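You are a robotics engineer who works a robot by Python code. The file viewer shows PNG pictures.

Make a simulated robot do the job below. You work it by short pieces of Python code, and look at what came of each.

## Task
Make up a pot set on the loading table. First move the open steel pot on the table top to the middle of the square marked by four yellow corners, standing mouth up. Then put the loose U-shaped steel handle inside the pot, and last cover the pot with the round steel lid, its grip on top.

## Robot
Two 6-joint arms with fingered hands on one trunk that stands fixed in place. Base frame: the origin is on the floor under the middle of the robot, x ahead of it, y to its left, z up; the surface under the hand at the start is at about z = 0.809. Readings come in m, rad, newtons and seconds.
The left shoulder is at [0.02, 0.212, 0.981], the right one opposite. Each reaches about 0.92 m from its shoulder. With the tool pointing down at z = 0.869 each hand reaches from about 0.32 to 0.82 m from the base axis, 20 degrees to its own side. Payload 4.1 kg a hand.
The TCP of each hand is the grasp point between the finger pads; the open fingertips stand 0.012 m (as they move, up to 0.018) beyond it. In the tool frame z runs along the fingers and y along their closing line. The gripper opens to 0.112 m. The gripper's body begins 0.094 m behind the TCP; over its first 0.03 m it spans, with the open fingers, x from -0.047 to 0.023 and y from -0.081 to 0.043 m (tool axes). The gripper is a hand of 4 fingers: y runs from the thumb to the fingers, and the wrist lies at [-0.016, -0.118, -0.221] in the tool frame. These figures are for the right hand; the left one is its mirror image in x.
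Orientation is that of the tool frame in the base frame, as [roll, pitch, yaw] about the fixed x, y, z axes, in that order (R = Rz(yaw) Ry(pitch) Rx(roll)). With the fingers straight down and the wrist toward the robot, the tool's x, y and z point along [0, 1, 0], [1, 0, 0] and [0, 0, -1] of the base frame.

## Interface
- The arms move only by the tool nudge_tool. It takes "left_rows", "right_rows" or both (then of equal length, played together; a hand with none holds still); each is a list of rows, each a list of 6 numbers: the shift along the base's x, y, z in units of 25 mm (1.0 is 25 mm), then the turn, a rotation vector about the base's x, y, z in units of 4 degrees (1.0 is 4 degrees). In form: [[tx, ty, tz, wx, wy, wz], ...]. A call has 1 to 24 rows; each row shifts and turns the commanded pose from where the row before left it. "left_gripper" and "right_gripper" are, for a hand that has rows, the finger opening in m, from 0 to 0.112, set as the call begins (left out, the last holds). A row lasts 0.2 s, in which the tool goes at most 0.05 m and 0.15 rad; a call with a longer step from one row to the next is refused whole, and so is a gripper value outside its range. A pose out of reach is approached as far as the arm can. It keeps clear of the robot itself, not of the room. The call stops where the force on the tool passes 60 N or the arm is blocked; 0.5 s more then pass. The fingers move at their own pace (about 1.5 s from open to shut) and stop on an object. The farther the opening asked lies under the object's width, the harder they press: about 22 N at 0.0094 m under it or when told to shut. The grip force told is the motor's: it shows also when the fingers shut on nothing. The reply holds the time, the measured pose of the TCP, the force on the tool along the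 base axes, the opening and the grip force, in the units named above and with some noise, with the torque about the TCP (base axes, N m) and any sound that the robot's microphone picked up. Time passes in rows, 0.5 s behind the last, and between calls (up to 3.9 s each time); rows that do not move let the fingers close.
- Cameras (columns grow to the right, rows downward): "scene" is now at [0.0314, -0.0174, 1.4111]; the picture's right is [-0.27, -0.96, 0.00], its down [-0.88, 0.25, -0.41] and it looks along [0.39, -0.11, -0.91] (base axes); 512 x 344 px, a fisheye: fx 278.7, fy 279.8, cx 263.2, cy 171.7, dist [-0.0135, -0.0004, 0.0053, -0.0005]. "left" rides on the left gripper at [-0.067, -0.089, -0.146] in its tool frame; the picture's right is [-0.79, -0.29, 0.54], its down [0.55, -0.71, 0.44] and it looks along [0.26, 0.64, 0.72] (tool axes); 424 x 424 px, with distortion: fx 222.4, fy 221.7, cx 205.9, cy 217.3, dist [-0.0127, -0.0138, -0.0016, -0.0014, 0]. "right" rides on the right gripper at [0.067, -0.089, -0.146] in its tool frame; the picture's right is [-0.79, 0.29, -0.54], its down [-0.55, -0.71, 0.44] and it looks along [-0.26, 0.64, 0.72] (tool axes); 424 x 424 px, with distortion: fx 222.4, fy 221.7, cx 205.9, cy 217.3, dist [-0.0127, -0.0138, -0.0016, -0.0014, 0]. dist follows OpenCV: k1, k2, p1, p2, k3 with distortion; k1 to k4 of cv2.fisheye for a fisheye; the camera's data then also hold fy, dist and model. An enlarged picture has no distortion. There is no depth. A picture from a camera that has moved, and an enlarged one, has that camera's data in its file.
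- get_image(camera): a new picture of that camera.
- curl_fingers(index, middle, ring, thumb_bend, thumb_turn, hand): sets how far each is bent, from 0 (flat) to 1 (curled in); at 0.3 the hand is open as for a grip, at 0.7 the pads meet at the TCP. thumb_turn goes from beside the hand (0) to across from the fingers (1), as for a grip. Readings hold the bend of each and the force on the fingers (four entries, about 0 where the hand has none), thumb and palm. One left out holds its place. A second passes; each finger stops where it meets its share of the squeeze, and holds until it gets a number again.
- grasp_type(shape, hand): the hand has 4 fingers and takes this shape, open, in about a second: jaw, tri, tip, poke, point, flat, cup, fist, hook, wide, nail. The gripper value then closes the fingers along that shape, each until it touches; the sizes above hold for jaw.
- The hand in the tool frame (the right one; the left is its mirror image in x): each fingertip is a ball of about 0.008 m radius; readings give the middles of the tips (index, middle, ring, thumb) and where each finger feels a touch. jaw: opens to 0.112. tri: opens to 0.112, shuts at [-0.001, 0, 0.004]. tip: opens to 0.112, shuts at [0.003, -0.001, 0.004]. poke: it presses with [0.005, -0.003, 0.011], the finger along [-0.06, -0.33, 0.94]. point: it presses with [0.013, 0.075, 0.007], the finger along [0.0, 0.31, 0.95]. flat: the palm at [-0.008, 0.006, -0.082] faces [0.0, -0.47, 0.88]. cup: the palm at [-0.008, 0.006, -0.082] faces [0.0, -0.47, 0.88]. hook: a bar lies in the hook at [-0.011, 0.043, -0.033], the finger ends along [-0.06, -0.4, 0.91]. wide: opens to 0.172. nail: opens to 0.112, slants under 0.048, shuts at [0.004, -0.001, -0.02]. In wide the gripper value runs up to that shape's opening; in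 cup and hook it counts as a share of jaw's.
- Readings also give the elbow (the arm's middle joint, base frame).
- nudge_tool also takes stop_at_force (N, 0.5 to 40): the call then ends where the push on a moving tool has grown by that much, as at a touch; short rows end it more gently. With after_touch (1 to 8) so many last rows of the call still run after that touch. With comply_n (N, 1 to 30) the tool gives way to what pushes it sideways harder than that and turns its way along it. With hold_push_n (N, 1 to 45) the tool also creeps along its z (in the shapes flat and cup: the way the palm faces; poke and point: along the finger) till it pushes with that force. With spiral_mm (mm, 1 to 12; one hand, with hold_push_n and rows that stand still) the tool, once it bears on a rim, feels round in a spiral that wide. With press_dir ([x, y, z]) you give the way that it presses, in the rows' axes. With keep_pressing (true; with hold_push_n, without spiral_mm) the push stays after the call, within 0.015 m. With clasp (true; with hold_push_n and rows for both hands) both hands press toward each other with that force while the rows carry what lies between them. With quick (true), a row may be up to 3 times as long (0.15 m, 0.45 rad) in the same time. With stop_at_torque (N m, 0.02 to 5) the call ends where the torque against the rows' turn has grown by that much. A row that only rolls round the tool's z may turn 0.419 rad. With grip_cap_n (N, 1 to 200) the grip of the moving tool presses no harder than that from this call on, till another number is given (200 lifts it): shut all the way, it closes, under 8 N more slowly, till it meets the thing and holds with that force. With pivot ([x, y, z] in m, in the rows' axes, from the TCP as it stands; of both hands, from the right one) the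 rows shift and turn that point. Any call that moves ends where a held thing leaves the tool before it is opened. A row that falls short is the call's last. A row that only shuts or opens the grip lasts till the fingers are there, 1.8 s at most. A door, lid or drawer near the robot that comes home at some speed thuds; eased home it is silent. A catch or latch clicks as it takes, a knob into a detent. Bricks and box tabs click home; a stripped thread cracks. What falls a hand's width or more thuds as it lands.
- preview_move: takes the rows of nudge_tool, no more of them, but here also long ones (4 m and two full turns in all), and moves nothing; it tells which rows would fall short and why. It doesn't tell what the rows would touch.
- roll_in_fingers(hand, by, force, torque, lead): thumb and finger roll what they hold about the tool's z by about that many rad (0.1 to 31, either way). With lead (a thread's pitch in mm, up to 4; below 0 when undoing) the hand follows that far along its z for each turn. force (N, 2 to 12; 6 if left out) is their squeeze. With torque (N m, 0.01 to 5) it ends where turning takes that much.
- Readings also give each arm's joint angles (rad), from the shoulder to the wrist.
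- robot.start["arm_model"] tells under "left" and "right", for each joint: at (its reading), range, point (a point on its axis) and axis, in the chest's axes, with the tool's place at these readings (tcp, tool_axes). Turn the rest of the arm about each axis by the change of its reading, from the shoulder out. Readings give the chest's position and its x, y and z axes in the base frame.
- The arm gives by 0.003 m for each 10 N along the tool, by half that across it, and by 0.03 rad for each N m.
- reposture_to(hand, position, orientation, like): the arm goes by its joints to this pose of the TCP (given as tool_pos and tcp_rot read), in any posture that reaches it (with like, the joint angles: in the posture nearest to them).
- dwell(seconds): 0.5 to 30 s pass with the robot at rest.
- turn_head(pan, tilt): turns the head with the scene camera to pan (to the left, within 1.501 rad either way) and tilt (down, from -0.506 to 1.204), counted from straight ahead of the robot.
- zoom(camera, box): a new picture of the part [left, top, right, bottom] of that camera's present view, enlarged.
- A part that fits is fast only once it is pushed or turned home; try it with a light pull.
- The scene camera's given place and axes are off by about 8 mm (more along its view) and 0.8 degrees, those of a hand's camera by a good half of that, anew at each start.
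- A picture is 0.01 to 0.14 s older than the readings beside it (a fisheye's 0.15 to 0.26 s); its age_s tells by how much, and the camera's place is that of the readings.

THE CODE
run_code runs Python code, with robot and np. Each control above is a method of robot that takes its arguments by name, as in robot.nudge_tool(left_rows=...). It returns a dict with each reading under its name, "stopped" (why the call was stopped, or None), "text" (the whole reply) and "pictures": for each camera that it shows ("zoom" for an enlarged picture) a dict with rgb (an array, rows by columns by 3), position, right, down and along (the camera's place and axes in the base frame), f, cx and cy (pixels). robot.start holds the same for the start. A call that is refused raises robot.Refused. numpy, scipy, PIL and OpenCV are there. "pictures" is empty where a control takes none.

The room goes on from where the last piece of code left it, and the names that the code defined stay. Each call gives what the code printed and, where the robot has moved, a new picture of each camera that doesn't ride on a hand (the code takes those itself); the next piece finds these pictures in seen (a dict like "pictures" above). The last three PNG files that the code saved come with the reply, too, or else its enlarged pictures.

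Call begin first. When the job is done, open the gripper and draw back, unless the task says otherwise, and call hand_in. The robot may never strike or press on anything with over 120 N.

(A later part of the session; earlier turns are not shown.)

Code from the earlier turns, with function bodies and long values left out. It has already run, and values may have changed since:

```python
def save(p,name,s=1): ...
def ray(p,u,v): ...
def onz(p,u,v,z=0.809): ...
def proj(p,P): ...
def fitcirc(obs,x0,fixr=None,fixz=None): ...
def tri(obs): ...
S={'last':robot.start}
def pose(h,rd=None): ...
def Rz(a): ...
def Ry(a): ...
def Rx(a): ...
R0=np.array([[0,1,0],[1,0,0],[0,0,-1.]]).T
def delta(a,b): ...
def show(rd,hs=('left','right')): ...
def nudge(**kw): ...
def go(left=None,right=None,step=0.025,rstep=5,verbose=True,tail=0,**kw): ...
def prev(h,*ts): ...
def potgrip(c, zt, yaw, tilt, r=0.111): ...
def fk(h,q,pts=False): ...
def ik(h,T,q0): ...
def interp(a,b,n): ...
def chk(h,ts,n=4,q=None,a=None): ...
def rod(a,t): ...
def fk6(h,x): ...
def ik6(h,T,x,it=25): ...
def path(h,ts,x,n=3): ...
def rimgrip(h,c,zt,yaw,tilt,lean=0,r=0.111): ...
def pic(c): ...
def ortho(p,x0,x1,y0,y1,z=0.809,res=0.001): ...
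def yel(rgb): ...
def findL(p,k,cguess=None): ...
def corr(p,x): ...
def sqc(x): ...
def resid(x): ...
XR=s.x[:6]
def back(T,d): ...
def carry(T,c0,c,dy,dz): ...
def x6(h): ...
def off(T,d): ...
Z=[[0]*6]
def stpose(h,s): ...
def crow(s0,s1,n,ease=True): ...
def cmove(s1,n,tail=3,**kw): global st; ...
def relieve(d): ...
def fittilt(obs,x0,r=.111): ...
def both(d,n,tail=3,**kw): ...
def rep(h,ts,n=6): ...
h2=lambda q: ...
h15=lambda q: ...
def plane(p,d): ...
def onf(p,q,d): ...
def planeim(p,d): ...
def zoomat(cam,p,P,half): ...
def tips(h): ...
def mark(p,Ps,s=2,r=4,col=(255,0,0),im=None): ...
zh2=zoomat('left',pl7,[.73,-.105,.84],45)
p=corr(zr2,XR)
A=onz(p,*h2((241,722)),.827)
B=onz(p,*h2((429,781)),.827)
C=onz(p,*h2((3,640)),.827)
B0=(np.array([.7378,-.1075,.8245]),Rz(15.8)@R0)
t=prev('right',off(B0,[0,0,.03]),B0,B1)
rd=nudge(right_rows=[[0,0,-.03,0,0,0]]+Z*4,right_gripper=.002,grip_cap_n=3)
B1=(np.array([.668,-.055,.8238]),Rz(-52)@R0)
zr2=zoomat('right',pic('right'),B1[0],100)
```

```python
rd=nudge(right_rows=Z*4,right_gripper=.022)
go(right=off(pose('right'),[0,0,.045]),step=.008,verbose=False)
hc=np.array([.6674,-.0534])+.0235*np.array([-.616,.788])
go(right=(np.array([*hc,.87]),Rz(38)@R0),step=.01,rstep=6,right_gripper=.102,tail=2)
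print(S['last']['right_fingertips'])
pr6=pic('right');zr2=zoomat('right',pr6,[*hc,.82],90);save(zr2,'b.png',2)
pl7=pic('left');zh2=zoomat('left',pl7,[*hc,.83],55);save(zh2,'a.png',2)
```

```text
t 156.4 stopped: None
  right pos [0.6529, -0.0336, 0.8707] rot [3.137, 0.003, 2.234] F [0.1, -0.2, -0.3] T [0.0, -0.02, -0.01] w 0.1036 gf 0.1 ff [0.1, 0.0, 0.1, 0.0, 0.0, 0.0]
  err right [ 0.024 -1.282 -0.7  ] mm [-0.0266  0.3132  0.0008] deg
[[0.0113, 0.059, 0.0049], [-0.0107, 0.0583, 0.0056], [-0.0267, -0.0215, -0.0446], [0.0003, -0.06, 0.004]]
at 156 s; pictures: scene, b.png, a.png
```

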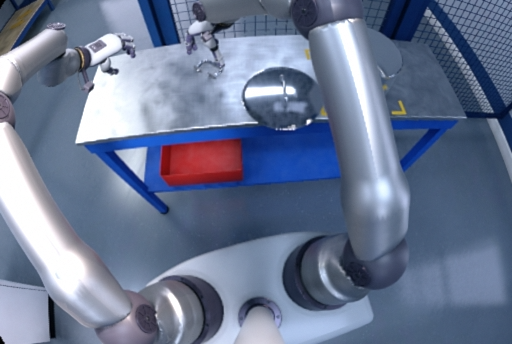

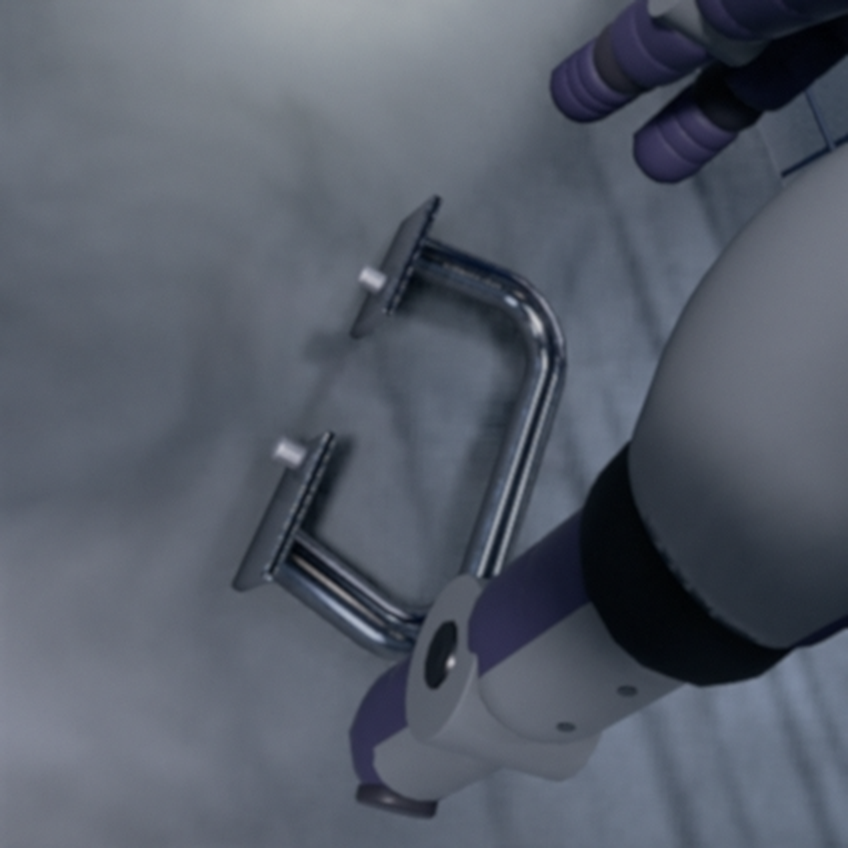

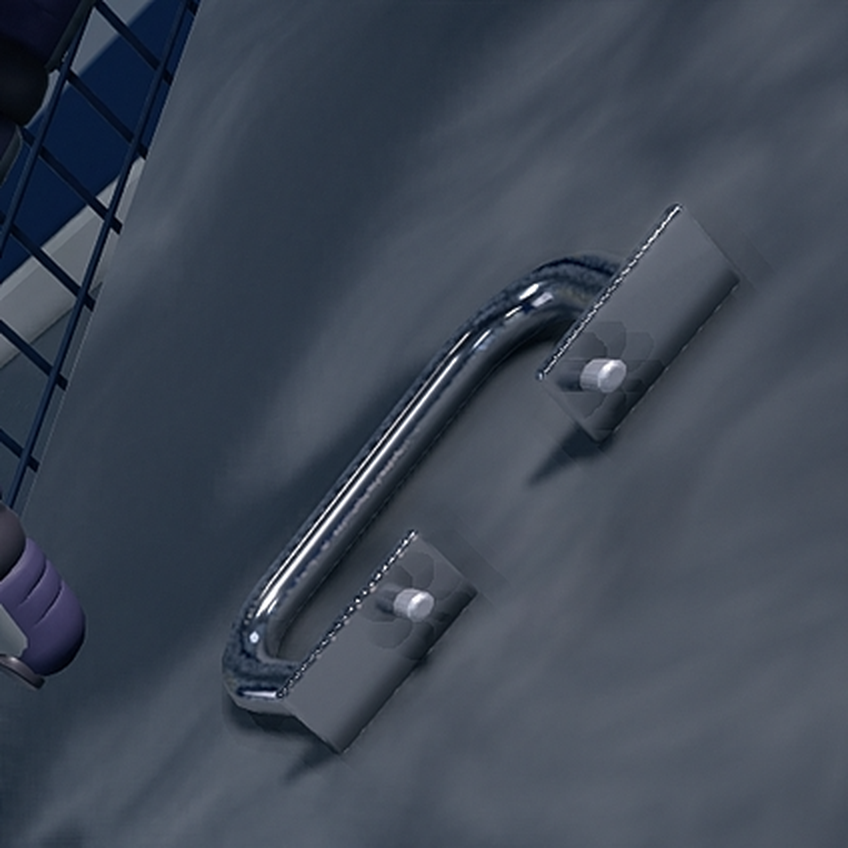

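```python
p=corr(zr2,XR);P0,Rr=pose('right')
def tl(P): return (np.array(P)-P0)@Rr
pt=[onz(p,*h2(q),.827) for q in [(437,197),(387,312),(331,433),(269,578)]]
print(tl(pt));print('left',tl([onz(zh2,*h2(q),.827) for q in [(281,694),(416,532),(541,378),(678,206)]]))
print('legs',tl([onz(p,*h2(q),.817) for q in [(430,256),(490,280),(295,560),(355,607)]]))
print('bar',tl([onz(p,*h2(q),.8142) for q in [(543,385),(485,560)]]))
d=pt[0]-pt[3];print(np.degrees(np.arctan2(d[1],d[0])),np.mean(pt,0))
```

```text
[[ 0.0185  0.0405  0.0438]
 [ 0.0174  0.0102  0.0437]
 [ 0.0171 -0.0169  0.0436]
 [ 0.0159 -0.0437  0.0435]]
left [[ 0.0148  0.0421  0.0438]
 [ 0.0149  0.0111  0.0437]
 [ 0.0142 -0.0159  0.0436]
 [ 0.0128 -0.0437  0.0435]]
legs [[ 0.0115  0.0329  0.0538]
 [-0.004   0.0361  0.0539]
 [ 0.0103 -0.0368  0.0535]
 [-0.0039 -0.0391  0.0535]]
bar [[-0.0267  0.0218  0.0567]
 [-0.0271 -0.0193  0.0565]]
39.765466537537804 [ 0.6406 -0.0215  0.827 ]
at 156 s; pictures: none, as the robot has not moved
```

```python
c=P0+Rr@np.array([-.0045,-.0015,0]);RG=Rz(39.7)@R0
go(right=(np.array([c[0],c[1],.835]),RG),step=.007,tail=2)
P1,R1=pose('right');e=np.array([c[0],c[1],0])-np.array([P1[0],P1[1],0])
rd=nudge(right_rows=[[e[0]/.025/14,e[1]/.025/14,-.05,0,0,0]]*14,stop_at_force=2.5);show(rd,['right'])
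print(rd['right_fingertips'],rd.get('right_touch'),tips('right'))
zr2=zoomat('right',pic('right'),[*hc,.82],110);save(zr2,'b.png',2)
zh2=zoomat('left',pl7,[*hc,.83],55);save(zh2,'a.png',2)
```

```text
t 158.1 stopped: None
  right pos [0.6544, -0.0359, 0.835] rot [3.141, -0.006, 2.262] F [-1.2, -0.9, -0.9] T [-0.01, 0.01, -0.01] w 0.1036 gf 0.1 ff [0.1, 0.1, 0.1, 0.0, 0.0, 0.0]
  err right [ 0.0884 -2.1696  0.    ] mm [-0.2864 -0.1932  0.097 ] deg
t 161.4 stopped: stopped in row 14 (right hand): the force on the tool changed by as much as was asked; the commanded pose now lies on the row's line, as far along as the tool got
  right pos [0.6556, -0.0391, 0.8206] rot [3.141, -0.006, 2.262] F [-0.5, 0.4, -0.3] T [-0.01, -0.03, -0.01] w 0.1027 gf 0.1 ff [0.1, 0.0, 0.0, 0.0, 0.0, 0.1]
[[0.0113, 0.059, 0.0049], [-0.0117, 0.059, 0.0044], [-0.0267, -0.0215, -0.0446], [0.0003, -0.06, 0.004]] None [[ 0.6938  0.0072  0.8158]
 [ 0.7085 -0.0105  0.8162]
 [ 0.6562 -0.0736  0.865 ]
 [ 0.6092 -0.0771  0.8166]]
at 161 s; pictures: scene, b.png, a.png
```

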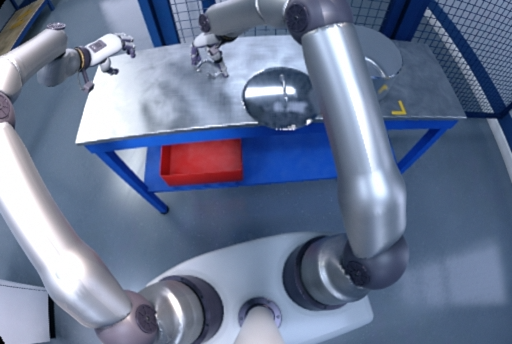

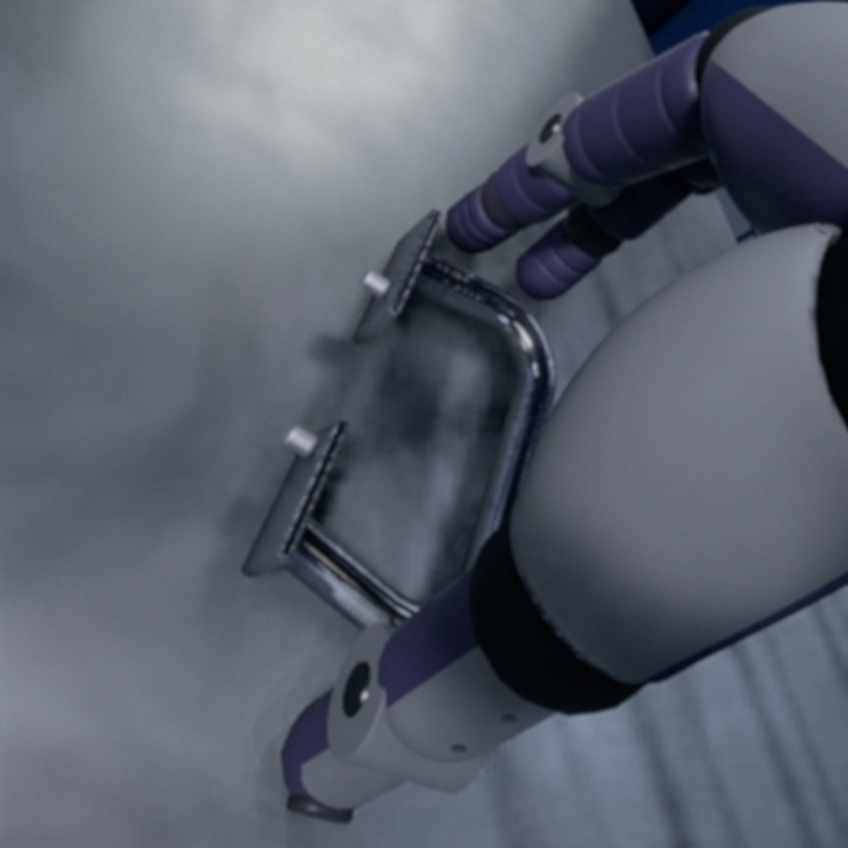

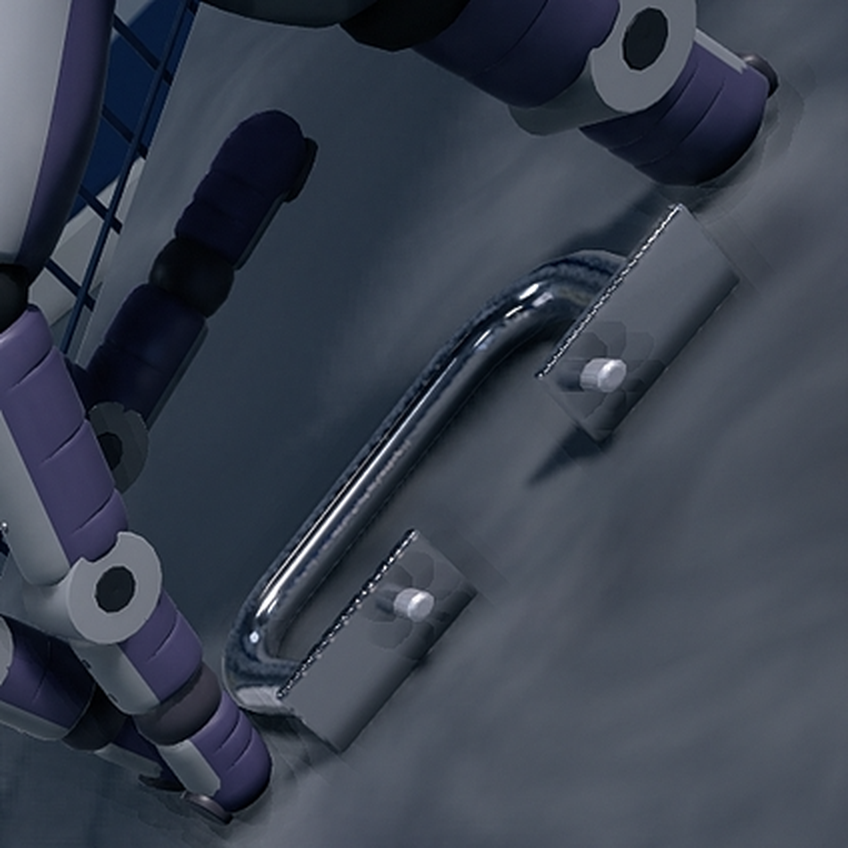

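```python
rd=nudge(right_rows=Z*8,right_gripper=0.06,grip_cap_n=10);show(rd,['right'])
print(rd['right_fingertips'],rd.get('right_touch'),tips('right'))
rd=nudge(right_rows=[[0,0,.1,0,0,0]]*8+Z*4);show(rd,['right']);print(rd.get('right_mean force'))
print(rd['right_fingertips'],rd.get('right_touch'))
zr2=zoomat('right',pic('right'),pose('right')[0],110);save(zr2,'b.png',2)
zh2=zoomat('left',pl7,[*hc,.84],55);save(zh2,'a.png',2)
```

```text
t 163.4 stopped: None
  right pos [0.656, -0.0382, 0.822] rot [-3.138, 0.0, 2.262] F [0.9, 0.2, 2.0] T [-0.01, -0.03, 0.02] w 0.08 gf 9.9 ff [4.1, 5.8, 0.1, 0.1, 8.4, 0.0]
[[0.0097, 0.047, 0.0033], [-0.0115, 0.0469, 0.0042], [-0.0271, -0.0251, -0.0614], [0.0002, -0.0484, 0.0037]] [[0.0088, 0.0406, 0.0065], [-0.0116, 0.0435, 0.0065], None, [-0.0012, -0.0428, 0.0064]] [[ 0.686  -0.0008  0.8185]
 [ 0.6995 -0.0172  0.8176]
 [ 0.6541 -0.0749  0.8835]
 [ 0.6186 -0.0689  0.8185]]
t 165.1 stopped: stopped in row 7 (right hand): the held thing left the tool; the commanded pose is now the measured one
  right pos [0.6563, -0.0397, 0.8343] rot [-3.138, 0.0, 2.262] F [-0.1, 0.6, 0.4] T [-0.01, 0.0, 0.02] w 0.0498 gf 9.4 ff [0.0, 0.1, 0.0, 0.0, 0.0, 0.1]
None
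[[0.008, 0.0332, 0.0043], [-0.0111, 0.0326, 0.004], [-0.0269, -0.0219, -0.0509], [0.0006, -0.0286, 0.0028]] None
at 165 s; pictures: scene, b.png, a.png
```

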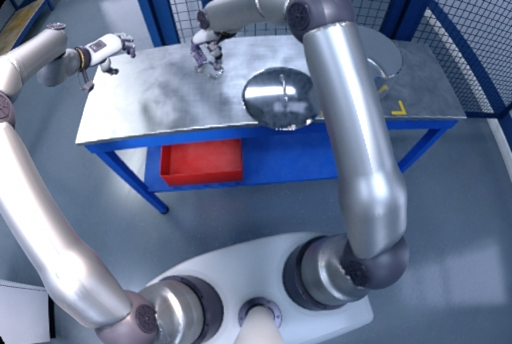

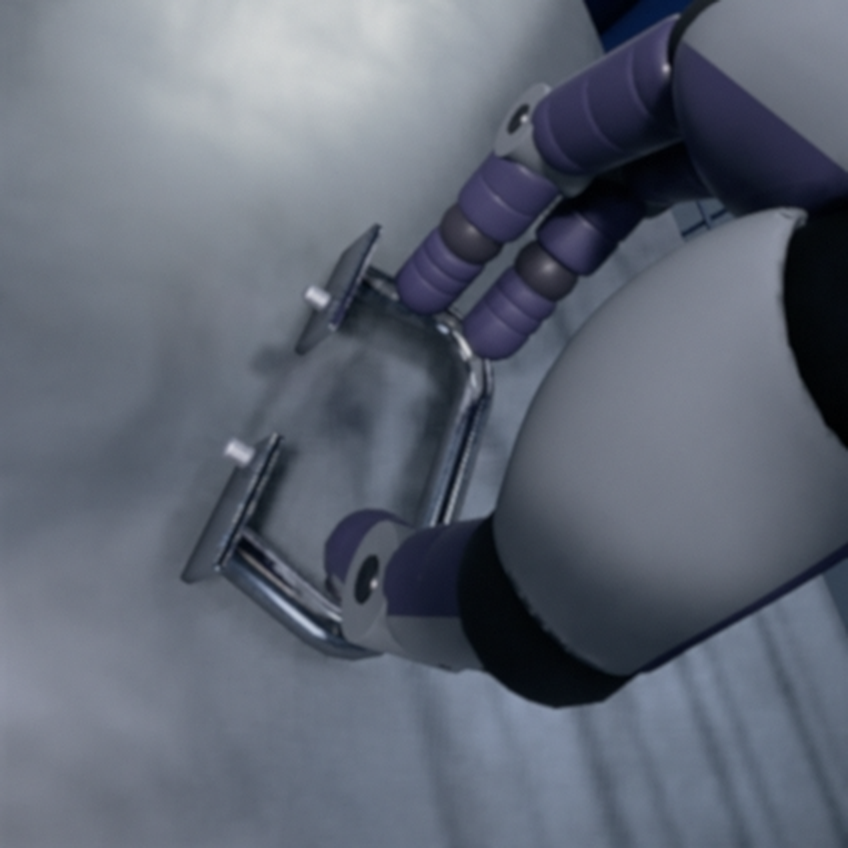

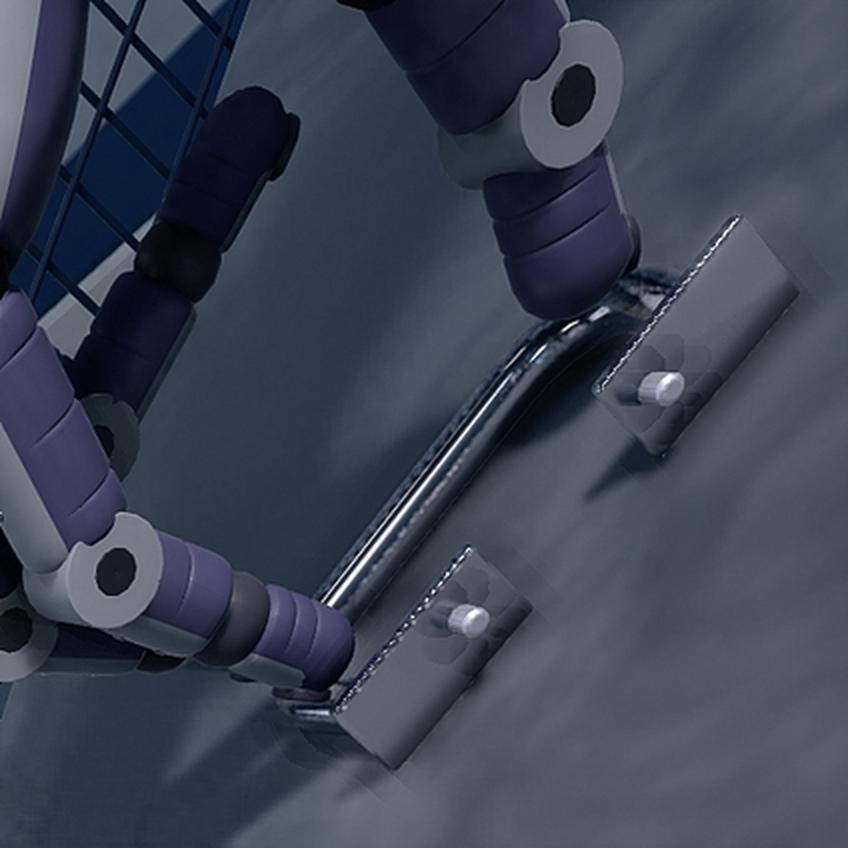

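```python
go(right=off(pose('right'),[0,0,.025]),step=.01,verbose=False)
rd=robot.grasp_type(shape='tip',hand='right');S['last']=rd
rd=nudge(right_rows=Z*6,right_gripper=.102);print(rd['right_fingertips']);show(rd,['right'])
pr6=pic('right');zr2=zoomat('right',pr6,[*hc,.82],90);save(zr2,'b.png',2)
zs=zoomat('scene',seen['scene'],[*hc,.82],25);save(zs,'c.png',1.5)
```

```text
[[0.0112, 0.058, 0.005], [-0.0106, -0.016, -0.035], [-0.0266, -0.0214, -0.0452], [0.0002, -0.0599, 0.0032]]
t 168.9 stopped: None
  right pos [0.6547, -0.0389, 0.859] rot [-3.138, 0.0, 2.262] F [-0.9, -0.1, -0.4] T [-0.05, -0.02, 0.01] w 0.1021 gf 0.0 ff [0.1, 0.1, 0.0, 0.0, 0.0, 0.0]
at 169 s; pictures: scene, b.png, c.png
```

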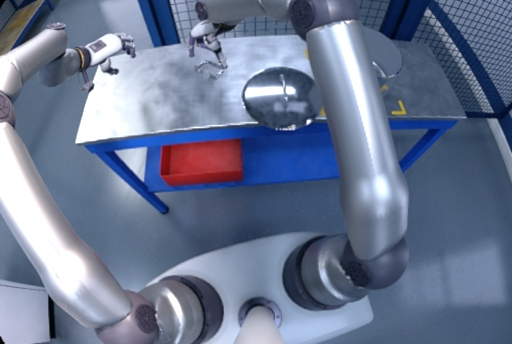

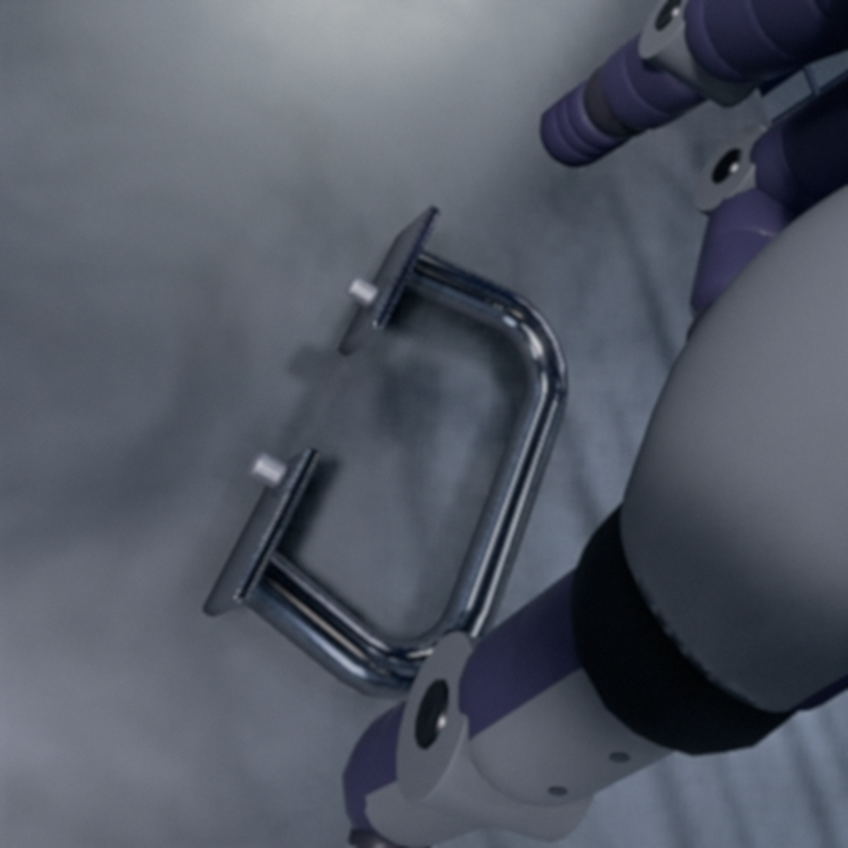

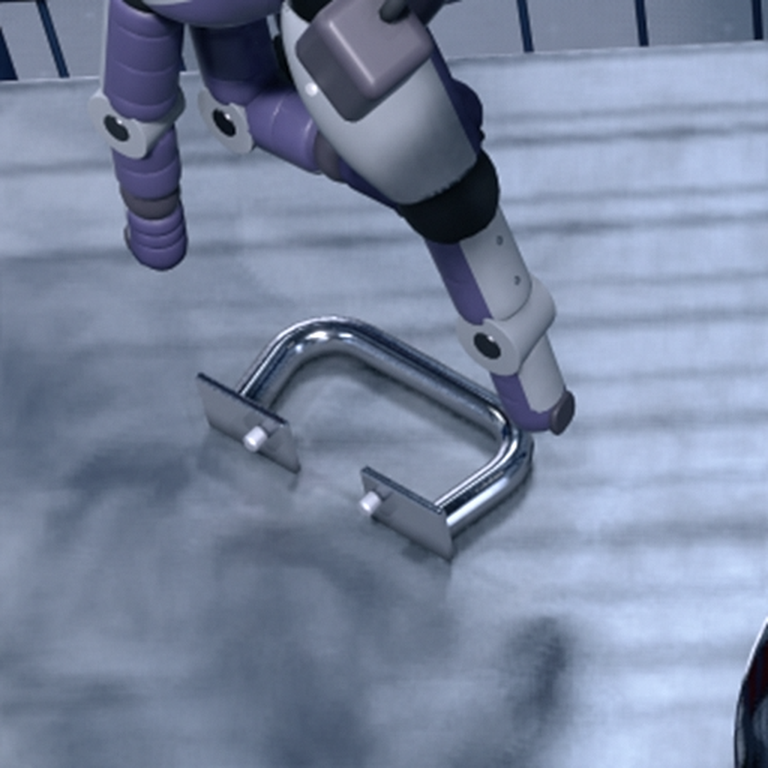

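```python
p=corr(zr2,XR)
pt=np.array([onz(p,*h2(q),.827) for q in [(435,208),(377,327),(313,451),(240,599)]])
d=pt[0]-pt[3];py=np.degrees(np.arctan2(d[1],d[0]));pm=pt.mean(0);print(pt,py,pm)
tobar=Rz(py)@np.array([0,-1.,0])
RG=Rz(py-5.7)@Ry(0.8)@R0
c=pm+tobar*.0125-RG@np.array([.005,-.0005,0]);print(c)
go(right=(np.array([c[0],c[1],.836]),RG),step=.007,tail=2)
P1,R1=pose('right');e=np.array([c[0],c[1],0])-np.array([P1[0],P1[1],0])
rd=nudge(right_rows=[[e[0]/.025/14,e[1]/.025/14,-.05,0,0,0]]*15,stop_at_force=2.5);show(rd,['right'])
rd=nudge(right_rows=Z*6,right_gripper=.09,hold_push_n=4);show(rd,['right'])
print(rd['right_fingertips'],rd.get('right_touch'),tips('right'))
zr2=zoomat('right',pic('right'),[*hc,.82],110);save(zr2,'b.png',2)
zs=zoomat('scene',seen['scene'],[*hc,.82],25);save(zs,'c.png',1.5)
```

```text
[[ 0.6705  0.0035  0.827 ]
 [ 0.6468 -0.0162  0.827 ]
 [ 0.6256 -0.0331  0.827 ]
 [ 0.6052 -0.05    0.827 ]] 39.330637081835555 [ 0.637 -0.024  0.827]
[ 0.6481 -0.0375  0.827 ]
t 170.2 stopped: None
  right pos [0.6483, -0.038, 0.8356] rot [-3.126, 0.002, 2.157] F [0.0, -0.2, 0.4] T [-0.01, -0.01, -0.02] w 0.1021 gf 0.1 ff [0.0, 0.1, 0.1, 0.0, 0.0, 0.0]
  err right [-0.153   0.4777  0.4   ] mm [ 0.1471 -0.0144  0.0437] deg
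t 173.8 stopped: stopped in row 15 (right hand): the force on the tool changed by as much as was asked; the commanded pose now lies on the row's line, as far along as the tool got
  right pos [0.6487, -0.0378, 0.8201] rot [-3.129, 0.003, 2.159] F [0.1, 0.1, 1.1] T [0.03, -0.06, 0.02] w 0.1009 gf 0.0 ff [1.3, 0.0, 0.0, 0.1, 0.1, 0.1]
t 175.9 stopped: None
  right pos [0.6509, -0.037, 0.8209] rot [-3.134, 0.002, 2.16] F [0.1, -0.1, 5.6] T [0.18, -0.16, -0.02] w 0.0875 gf 0.6 ff [6.4, 0.0, 0.1, 0.0, 2.0, 0.0]
[[0.0099, 0.0475, 0.0055], [-0.0114, -0.0181, -0.0407], [-0.0268, -0.0227, -0.0507], [0.0002, -0.048, 0.0039]] [[0.0144, 0.0497, 0.0106], None, None, [0.0013, -0.0441, 0.0079]] [[ 0.6849 -0.0024  0.815 ]
 [ 0.6424 -0.0563  0.8618]
 [ 0.6472 -0.0716  0.8718]
 [ 0.6109 -0.0635  0.8174]]
at 176 s; pictures: scene, b.png, c.png
```

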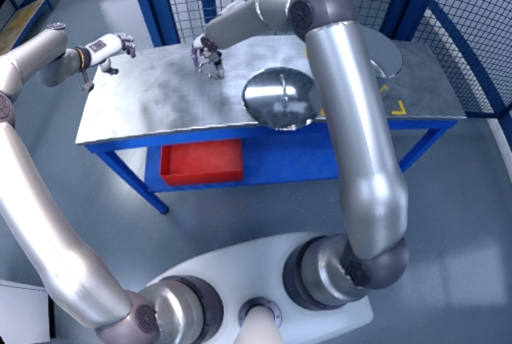

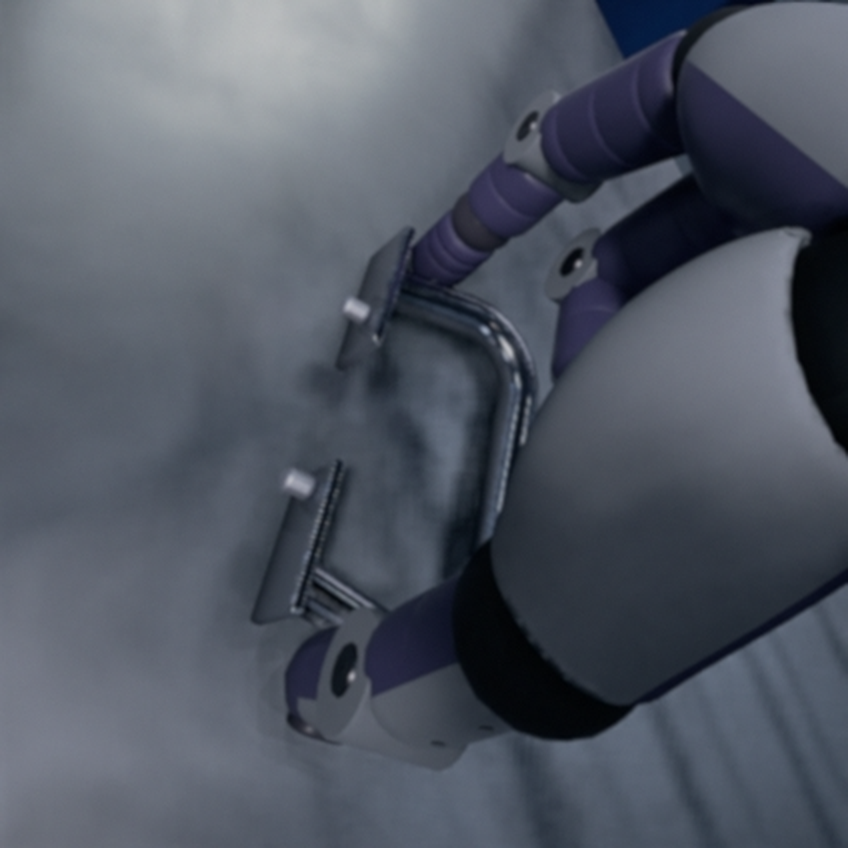

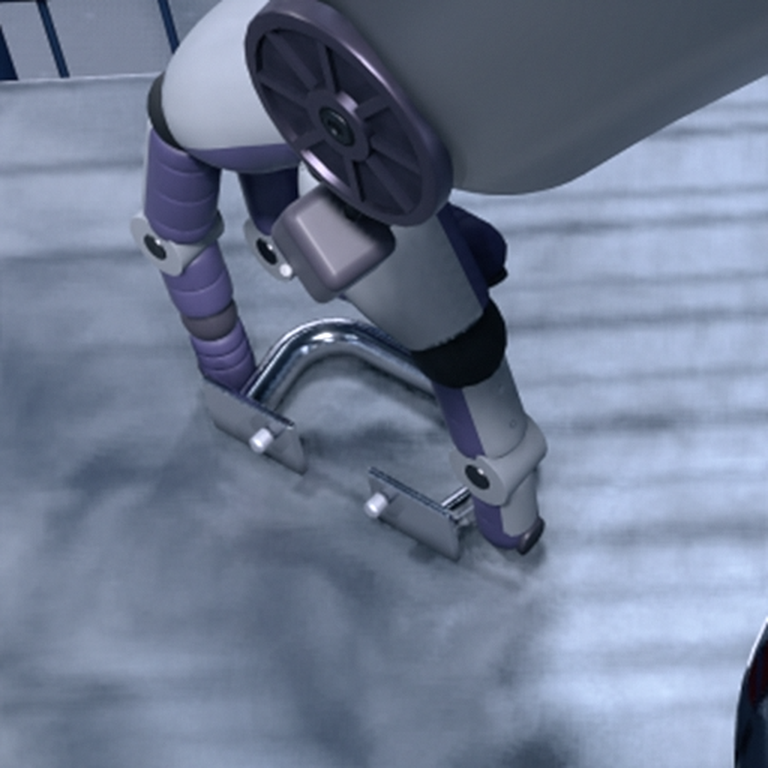

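```python
rd=nudge(right_rows=Z*6,right_gripper=.06,grip_cap_n=6,hold_push_n=5);show(rd,['right'])
print(rd['right_fingertips'],rd.get('right_touch'),tips('right')[[0,3]])
for i in range(2):
    rd=nudge(right_rows=[[0,0,.06,0,0,0]]*3+Z*3);show(rd,['right']);print(rd.get('right_mean force'))
    print(rd['right_fingertips'],rd.get('right_touch'))
    if rd['stopped']:break
zr2=zoomat('right',pic('right'),[*hc,.82],110);save(zr2,'b.png',2)
zh2=zoomat('left',pl7,[*hc,.83],55);save(zh2,'a.png',2)
```

```text
t 177.3 stopped: None
  right pos [0.6508, -0.037, 0.8204] rot [-3.134, 0.003, 2.16] F [1.8, 1.1, 5.5] T [0.14, -0.13, -0.01] w 0.077 gf 5.9 ff [8.7, 0.1, 0.1, 0.1, 5.5, 0.0]
[[0.0097, 0.0464, 0.004], [-0.0109, -0.0198, -0.0547], [-0.0289, -0.0241, -0.0633], [-0.0005, -0.0475, 0.003]] [[0.0121, 0.0458, 0.0094], None, None, [0.0002, -0.0432, 0.0072]] [[ 0.684  -0.0032  0.816 ]
 [ 0.6116 -0.0638  0.8178]]
t 178.6 stopped: None
  right pos [0.6488, -0.0381, 0.8234] rot [-3.125, 0.004, 2.161] F [0.5, 0.3, -0.1] T [-0.02, 0.07, 0.0] w 0.0755 gf 6.1 ff [4.7, 0.1, 0.0, 0.0, 4.5, 0.0]
[-0.01, 0.08, 0.4]
[[0.0101, 0.0446, 0.0056], [-0.0109, -0.0198, -0.0547], [-0.0289, -0.0241, -0.0633], [-0.0005, -0.0475, 0.003]] [[0.0089, 0.0402, 0.0055], None, None, [-0.001, -0.0415, 0.0073]]
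t 180.3 stopped: None
  right pos [0.6499, -0.0366, 0.8306] rot [-3.13, 0.004, 2.158] F [0.4, 1.2, 4.8] T [0.01, 0.0, -0.01] w 0.0576 gf 1.4 ff [2.6, 0.1, 0.0, 0.1, 2.6, 0.0]
[-0.06, 0.55, 5.11]
[[0.0094, 0.0352, 0.005], [-0.0113, -0.0204, -0.048], [-0.0262, -0.0237, -0.0573], [-0.0001, -0.0398, 0.0032]] [[0.0088, 0.0339, 0.0109], None, None, [-0.0041, -0.0415, 0.0119]]
at 180 s; pictures: scene, b.png, a.png
```

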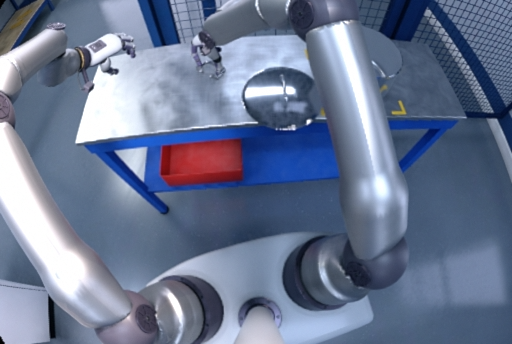

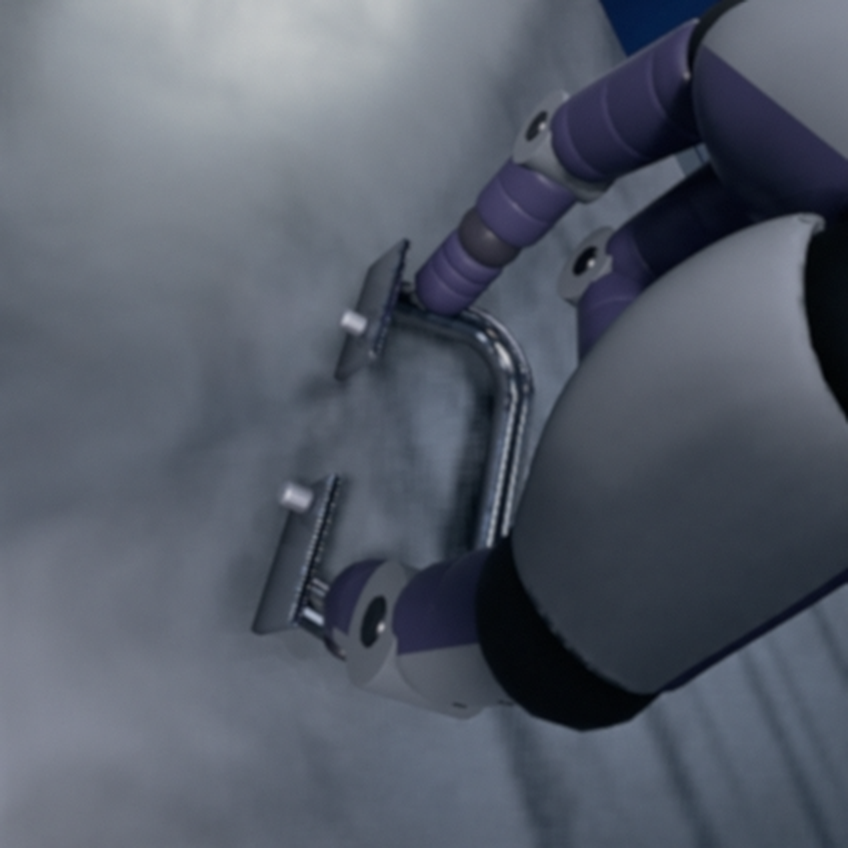

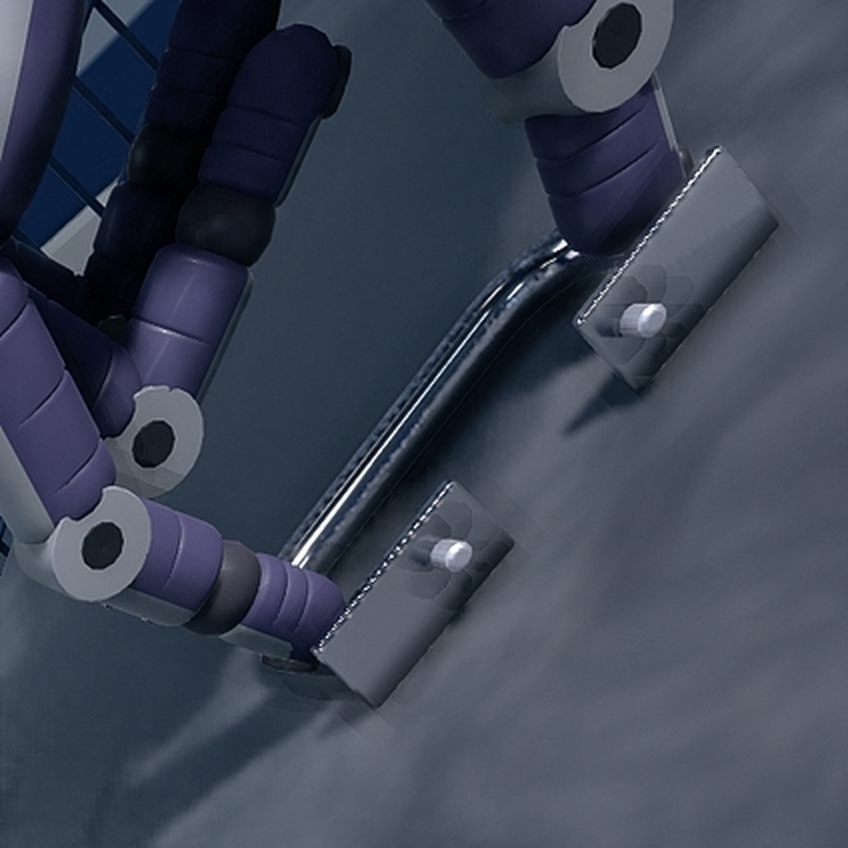

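```python
go(right=off(pose('right'),[0,0,.035]),step=.008,verbose=False)
RG=Rz(-50.7)@R0
go(right=(np.array([.622,-.040,.865]),RG),step=.01,rstep=6,right_gripper=.022,tail=2)
print(S['last']['right_fingertips'])
pr6=pic('right');zr2=zoomat('right',pr6,[.635,-.03,.82],80);save(zr2,'b.png',2)
zh2=zoomat('left',pl7,[.635,-.035,.83],55);save(zh2,'a.png',2)
zs=zoomat('scene',seen['scene'],[*hc,.82],25);save(zs,'c.png',1.5)
```

```text
t 184.9 stopped: None
  right pos [0.6214, -0.038, 0.8637] rot [3.14, -0.001, 0.689] F [0.1, -0.1, 0.5] T [0.01, 0.01, -0.01] w 0.0193 gf 0.0 ff [0.0, 0.0, 0.0, 0.0, 0.1, 0.0]
  err right [ 0.6 -2.   1.3] mm [ 0.0342  0.1022 -0.1767] deg
[[0.0071, 0.0179, 0.0047], [-0.0106, -0.0151, -0.0356], [-0.0269, -0.0224, -0.0454], [0.0003, -0.0202, 0.0033]]
at 185 s; pictures: scene, b.png, a.png, c.png
```

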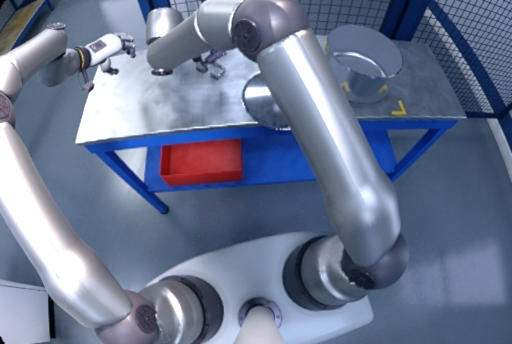

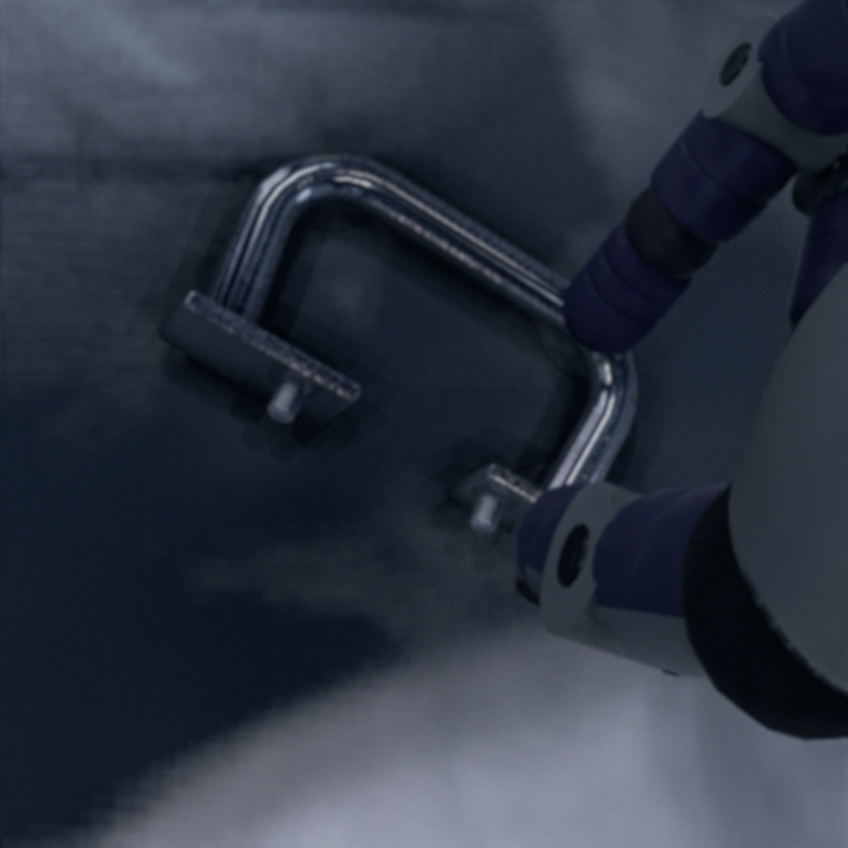

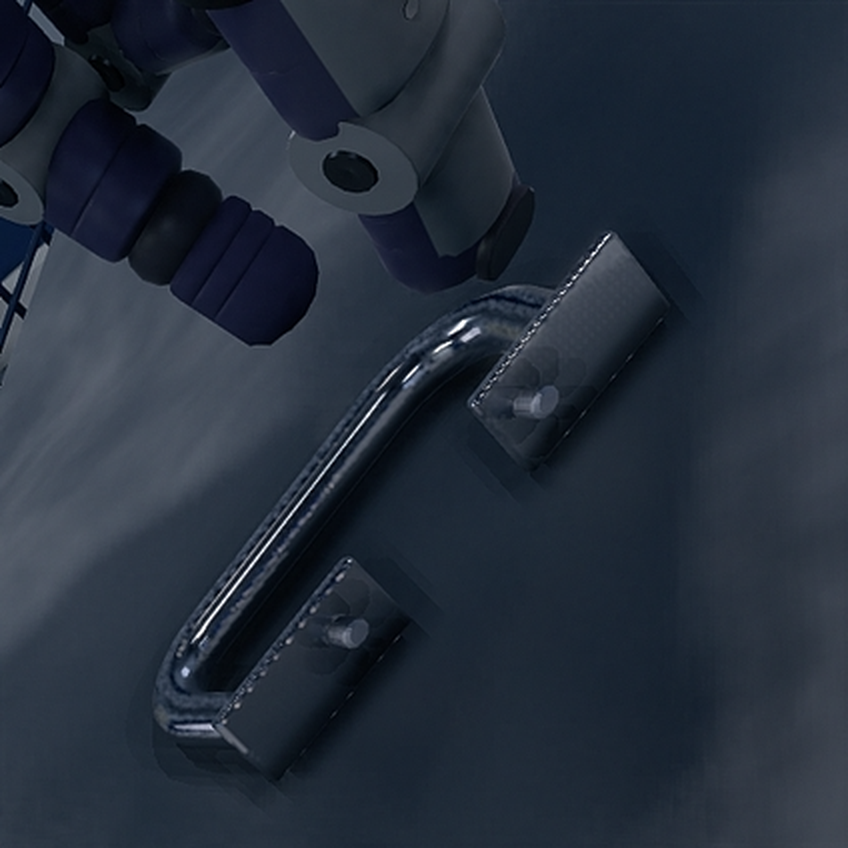

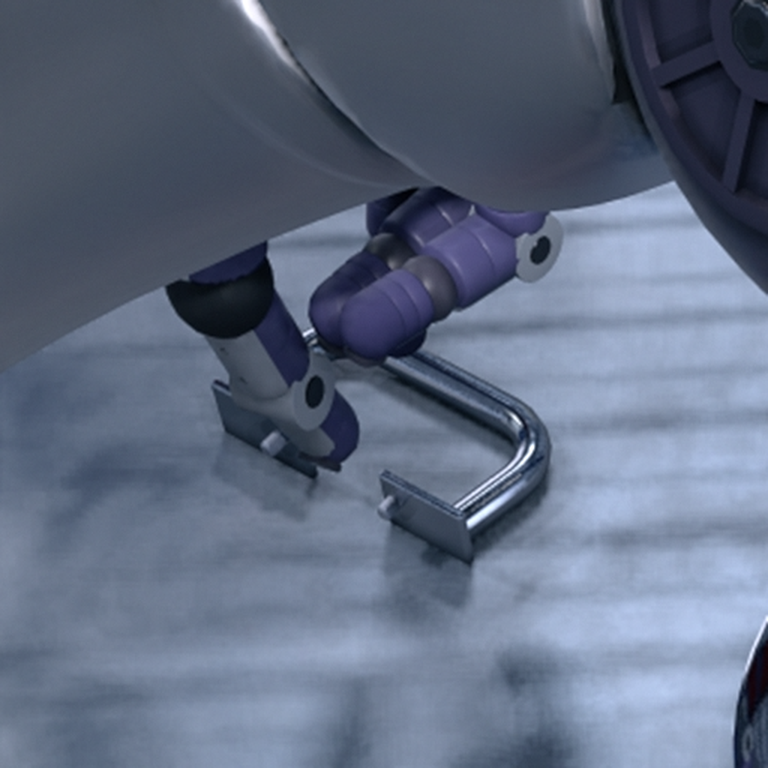

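```python
p=corr(zr2,XR);P0,Rr=pose('right')
for zt in (.825,.827):
    print(zt,'right',tl([onz(p,*h2(q),zt) for q in [(191,295),(357,393),(494,468)]]).tolist())
    print(zt,'left',tl([onz(zh2,*h2(q),zt) for q in [(216,724),(349,558),(471,404),(610,232)]]).round(4).tolist())
print('bottom left',tl([onz(zh2,*h2(q),.809) for q in [(277,781),(413,618),(535,468),(672,300)]]))
print('bottom right',tl([onz(p,*h2(q),.809) for q in [(161,333),(452,495)]]))
print('pins right',tl([onz(p,*h2(q),.8175) for q in [(281,412),(483,523)]]))
print('pins left',tl([onz(zh2,*h2(q),.8175) for q in [(354,633),(543,400)]]))
print('leg',tl([onz(p,*h2(q),.816) for q in [(572,478),(600,435),(238,300)]]))
print('bar',tl([onz(p,*h2(q),.8142) for q in [(400,205),(540,295)]]))
```

```text
0.825 right [[0.06050961623615385, -0.0028044380876057332, 0.03875611164322391], [0.029139706102551347, -0.0027658160931440003, 0.03872480319435814], [0.0015784340960339918, -0.0017944569893650066, 0.03869878891808093]]
0.825 left [[0.0604, 0.0068, 0.0388], [0.0285, 0.0072, 0.0387], [0.0012, 0.0079, 0.0387], [-0.027, 0.008, 0.0387]]
0.827 right [[0.06054978710912209, -0.0037384510815097536, 0.03675466071720598], [0.029525491292094783, -0.0037002546003556186, 0.03672369720551446], [0.0022678723769604214, -0.0027395973319141505, 0.03669796953848408]]
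0.827 left [[0.061, 0.0034, 0.0368], [0.0295, 0.0038, 0.0367], [0.0025, 0.0045, 0.0367], [-0.0254, 0.0046, 0.0367]]
bottom left [[ 0.0612  0.0038  0.0548]
 [ 0.0288  0.0041  0.0547]
 [ 0.0014  0.005   0.0547]
 [-0.027   0.0059  0.0547]]
bottom right [[ 0.0608 -0.004   0.0548]
 [ 0.0016 -0.003   0.0547]]
pins right [[ 0.0376 -0.009   0.0462]
 [-0.003  -0.0082  0.0462]]
pins left [[ 0.037   0.0024  0.0462]
 [-0.0046  0.0033  0.0462]]
leg [[-0.0168  0.0088  0.0477]
 [-0.0193  0.0197  0.0477]
 [ 0.0533  0.005   0.0478]]
bar [[0.0369 0.0407 0.0496]
 [0.0029 0.0408 0.0496]]
at 185 s; pictures: none, as the robot has not moved
```

```python
c=P0+Rr@np.array([-.015,-.002,0]);RG=Rz(-50.7+3)@R0;print(c)
go(right=(np.array([c[0],c[1],.842]),RG),step=.007,tail=2)
P1,R1=pose('right');e=np.array([c[0],c[1],0])-np.array([P1[0],P1[1],0])
rd=nudge(right_rows=[[e[0]/.025/2,e[1]/.025/2,-.05,0,0,0]]*2+[[0,0,-.055,0,0,0]]*14,stop_at_force=2.5);show(rd,['right'])
print(rd['right_fingertips'],rd.get('right_touch'),tips('right')[[0,3]])
zr2=zoomat('right',pic('right'),[.63,-.03,.82],80);save(zr2,'b.png',2)
zh2=zoomat('left',pl7,[.63,-.035,.83],45);save(zh2,'a.png',2)
zs=zoomat('scene',seen['scene'],[*hc,.82],25);save(zs,'c.png',1.5)
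```

```text
[ 0.6086 -0.046   0.8637]
t 186.3 stopped: None
  right pos [0.6094, -0.0464, 0.8437] rot [-3.141, 0.003, 0.738] F [0.7, 0.2, -0.1] T [0.0, -0.04, 0.01] w 0.0193 gf 0.1 ff [0.0, 0.0, 0.0, 0.1, 0.1, 0.1]
  err right [-0.8498  0.4073 -1.7   ] mm [ 0.0905 -0.15    0.0158] deg
t 190.5 stopped: stopped in row 16 (right hand): the force on the tool changed by as much as was asked; the commanded pose now lies on the row's line, as far along as the tool got
  right pos [0.6086, -0.0452, 0.8242] rot [-3.141, 0.003, 0.737] F [-1.2, -0.5, 1.0] T [-0.01, 0.0, 0.0] w 0.0224 gf 0.1 ff [0.2, 0.0, 0.0, 0.1, 0.0, 0.0]
[[0.0071, 0.0179, 0.0047], [-0.0106, -0.0151, -0.0356], [-0.0269, -0.0224, -0.0454], [-0.0004, -0.0199, 0.0028]] None [[ 0.6259 -0.0537  0.8195]
 [ 0.5949 -0.0307  0.8214]]
at 191 s; pictures: scene, b.png, a.png, c.png
```

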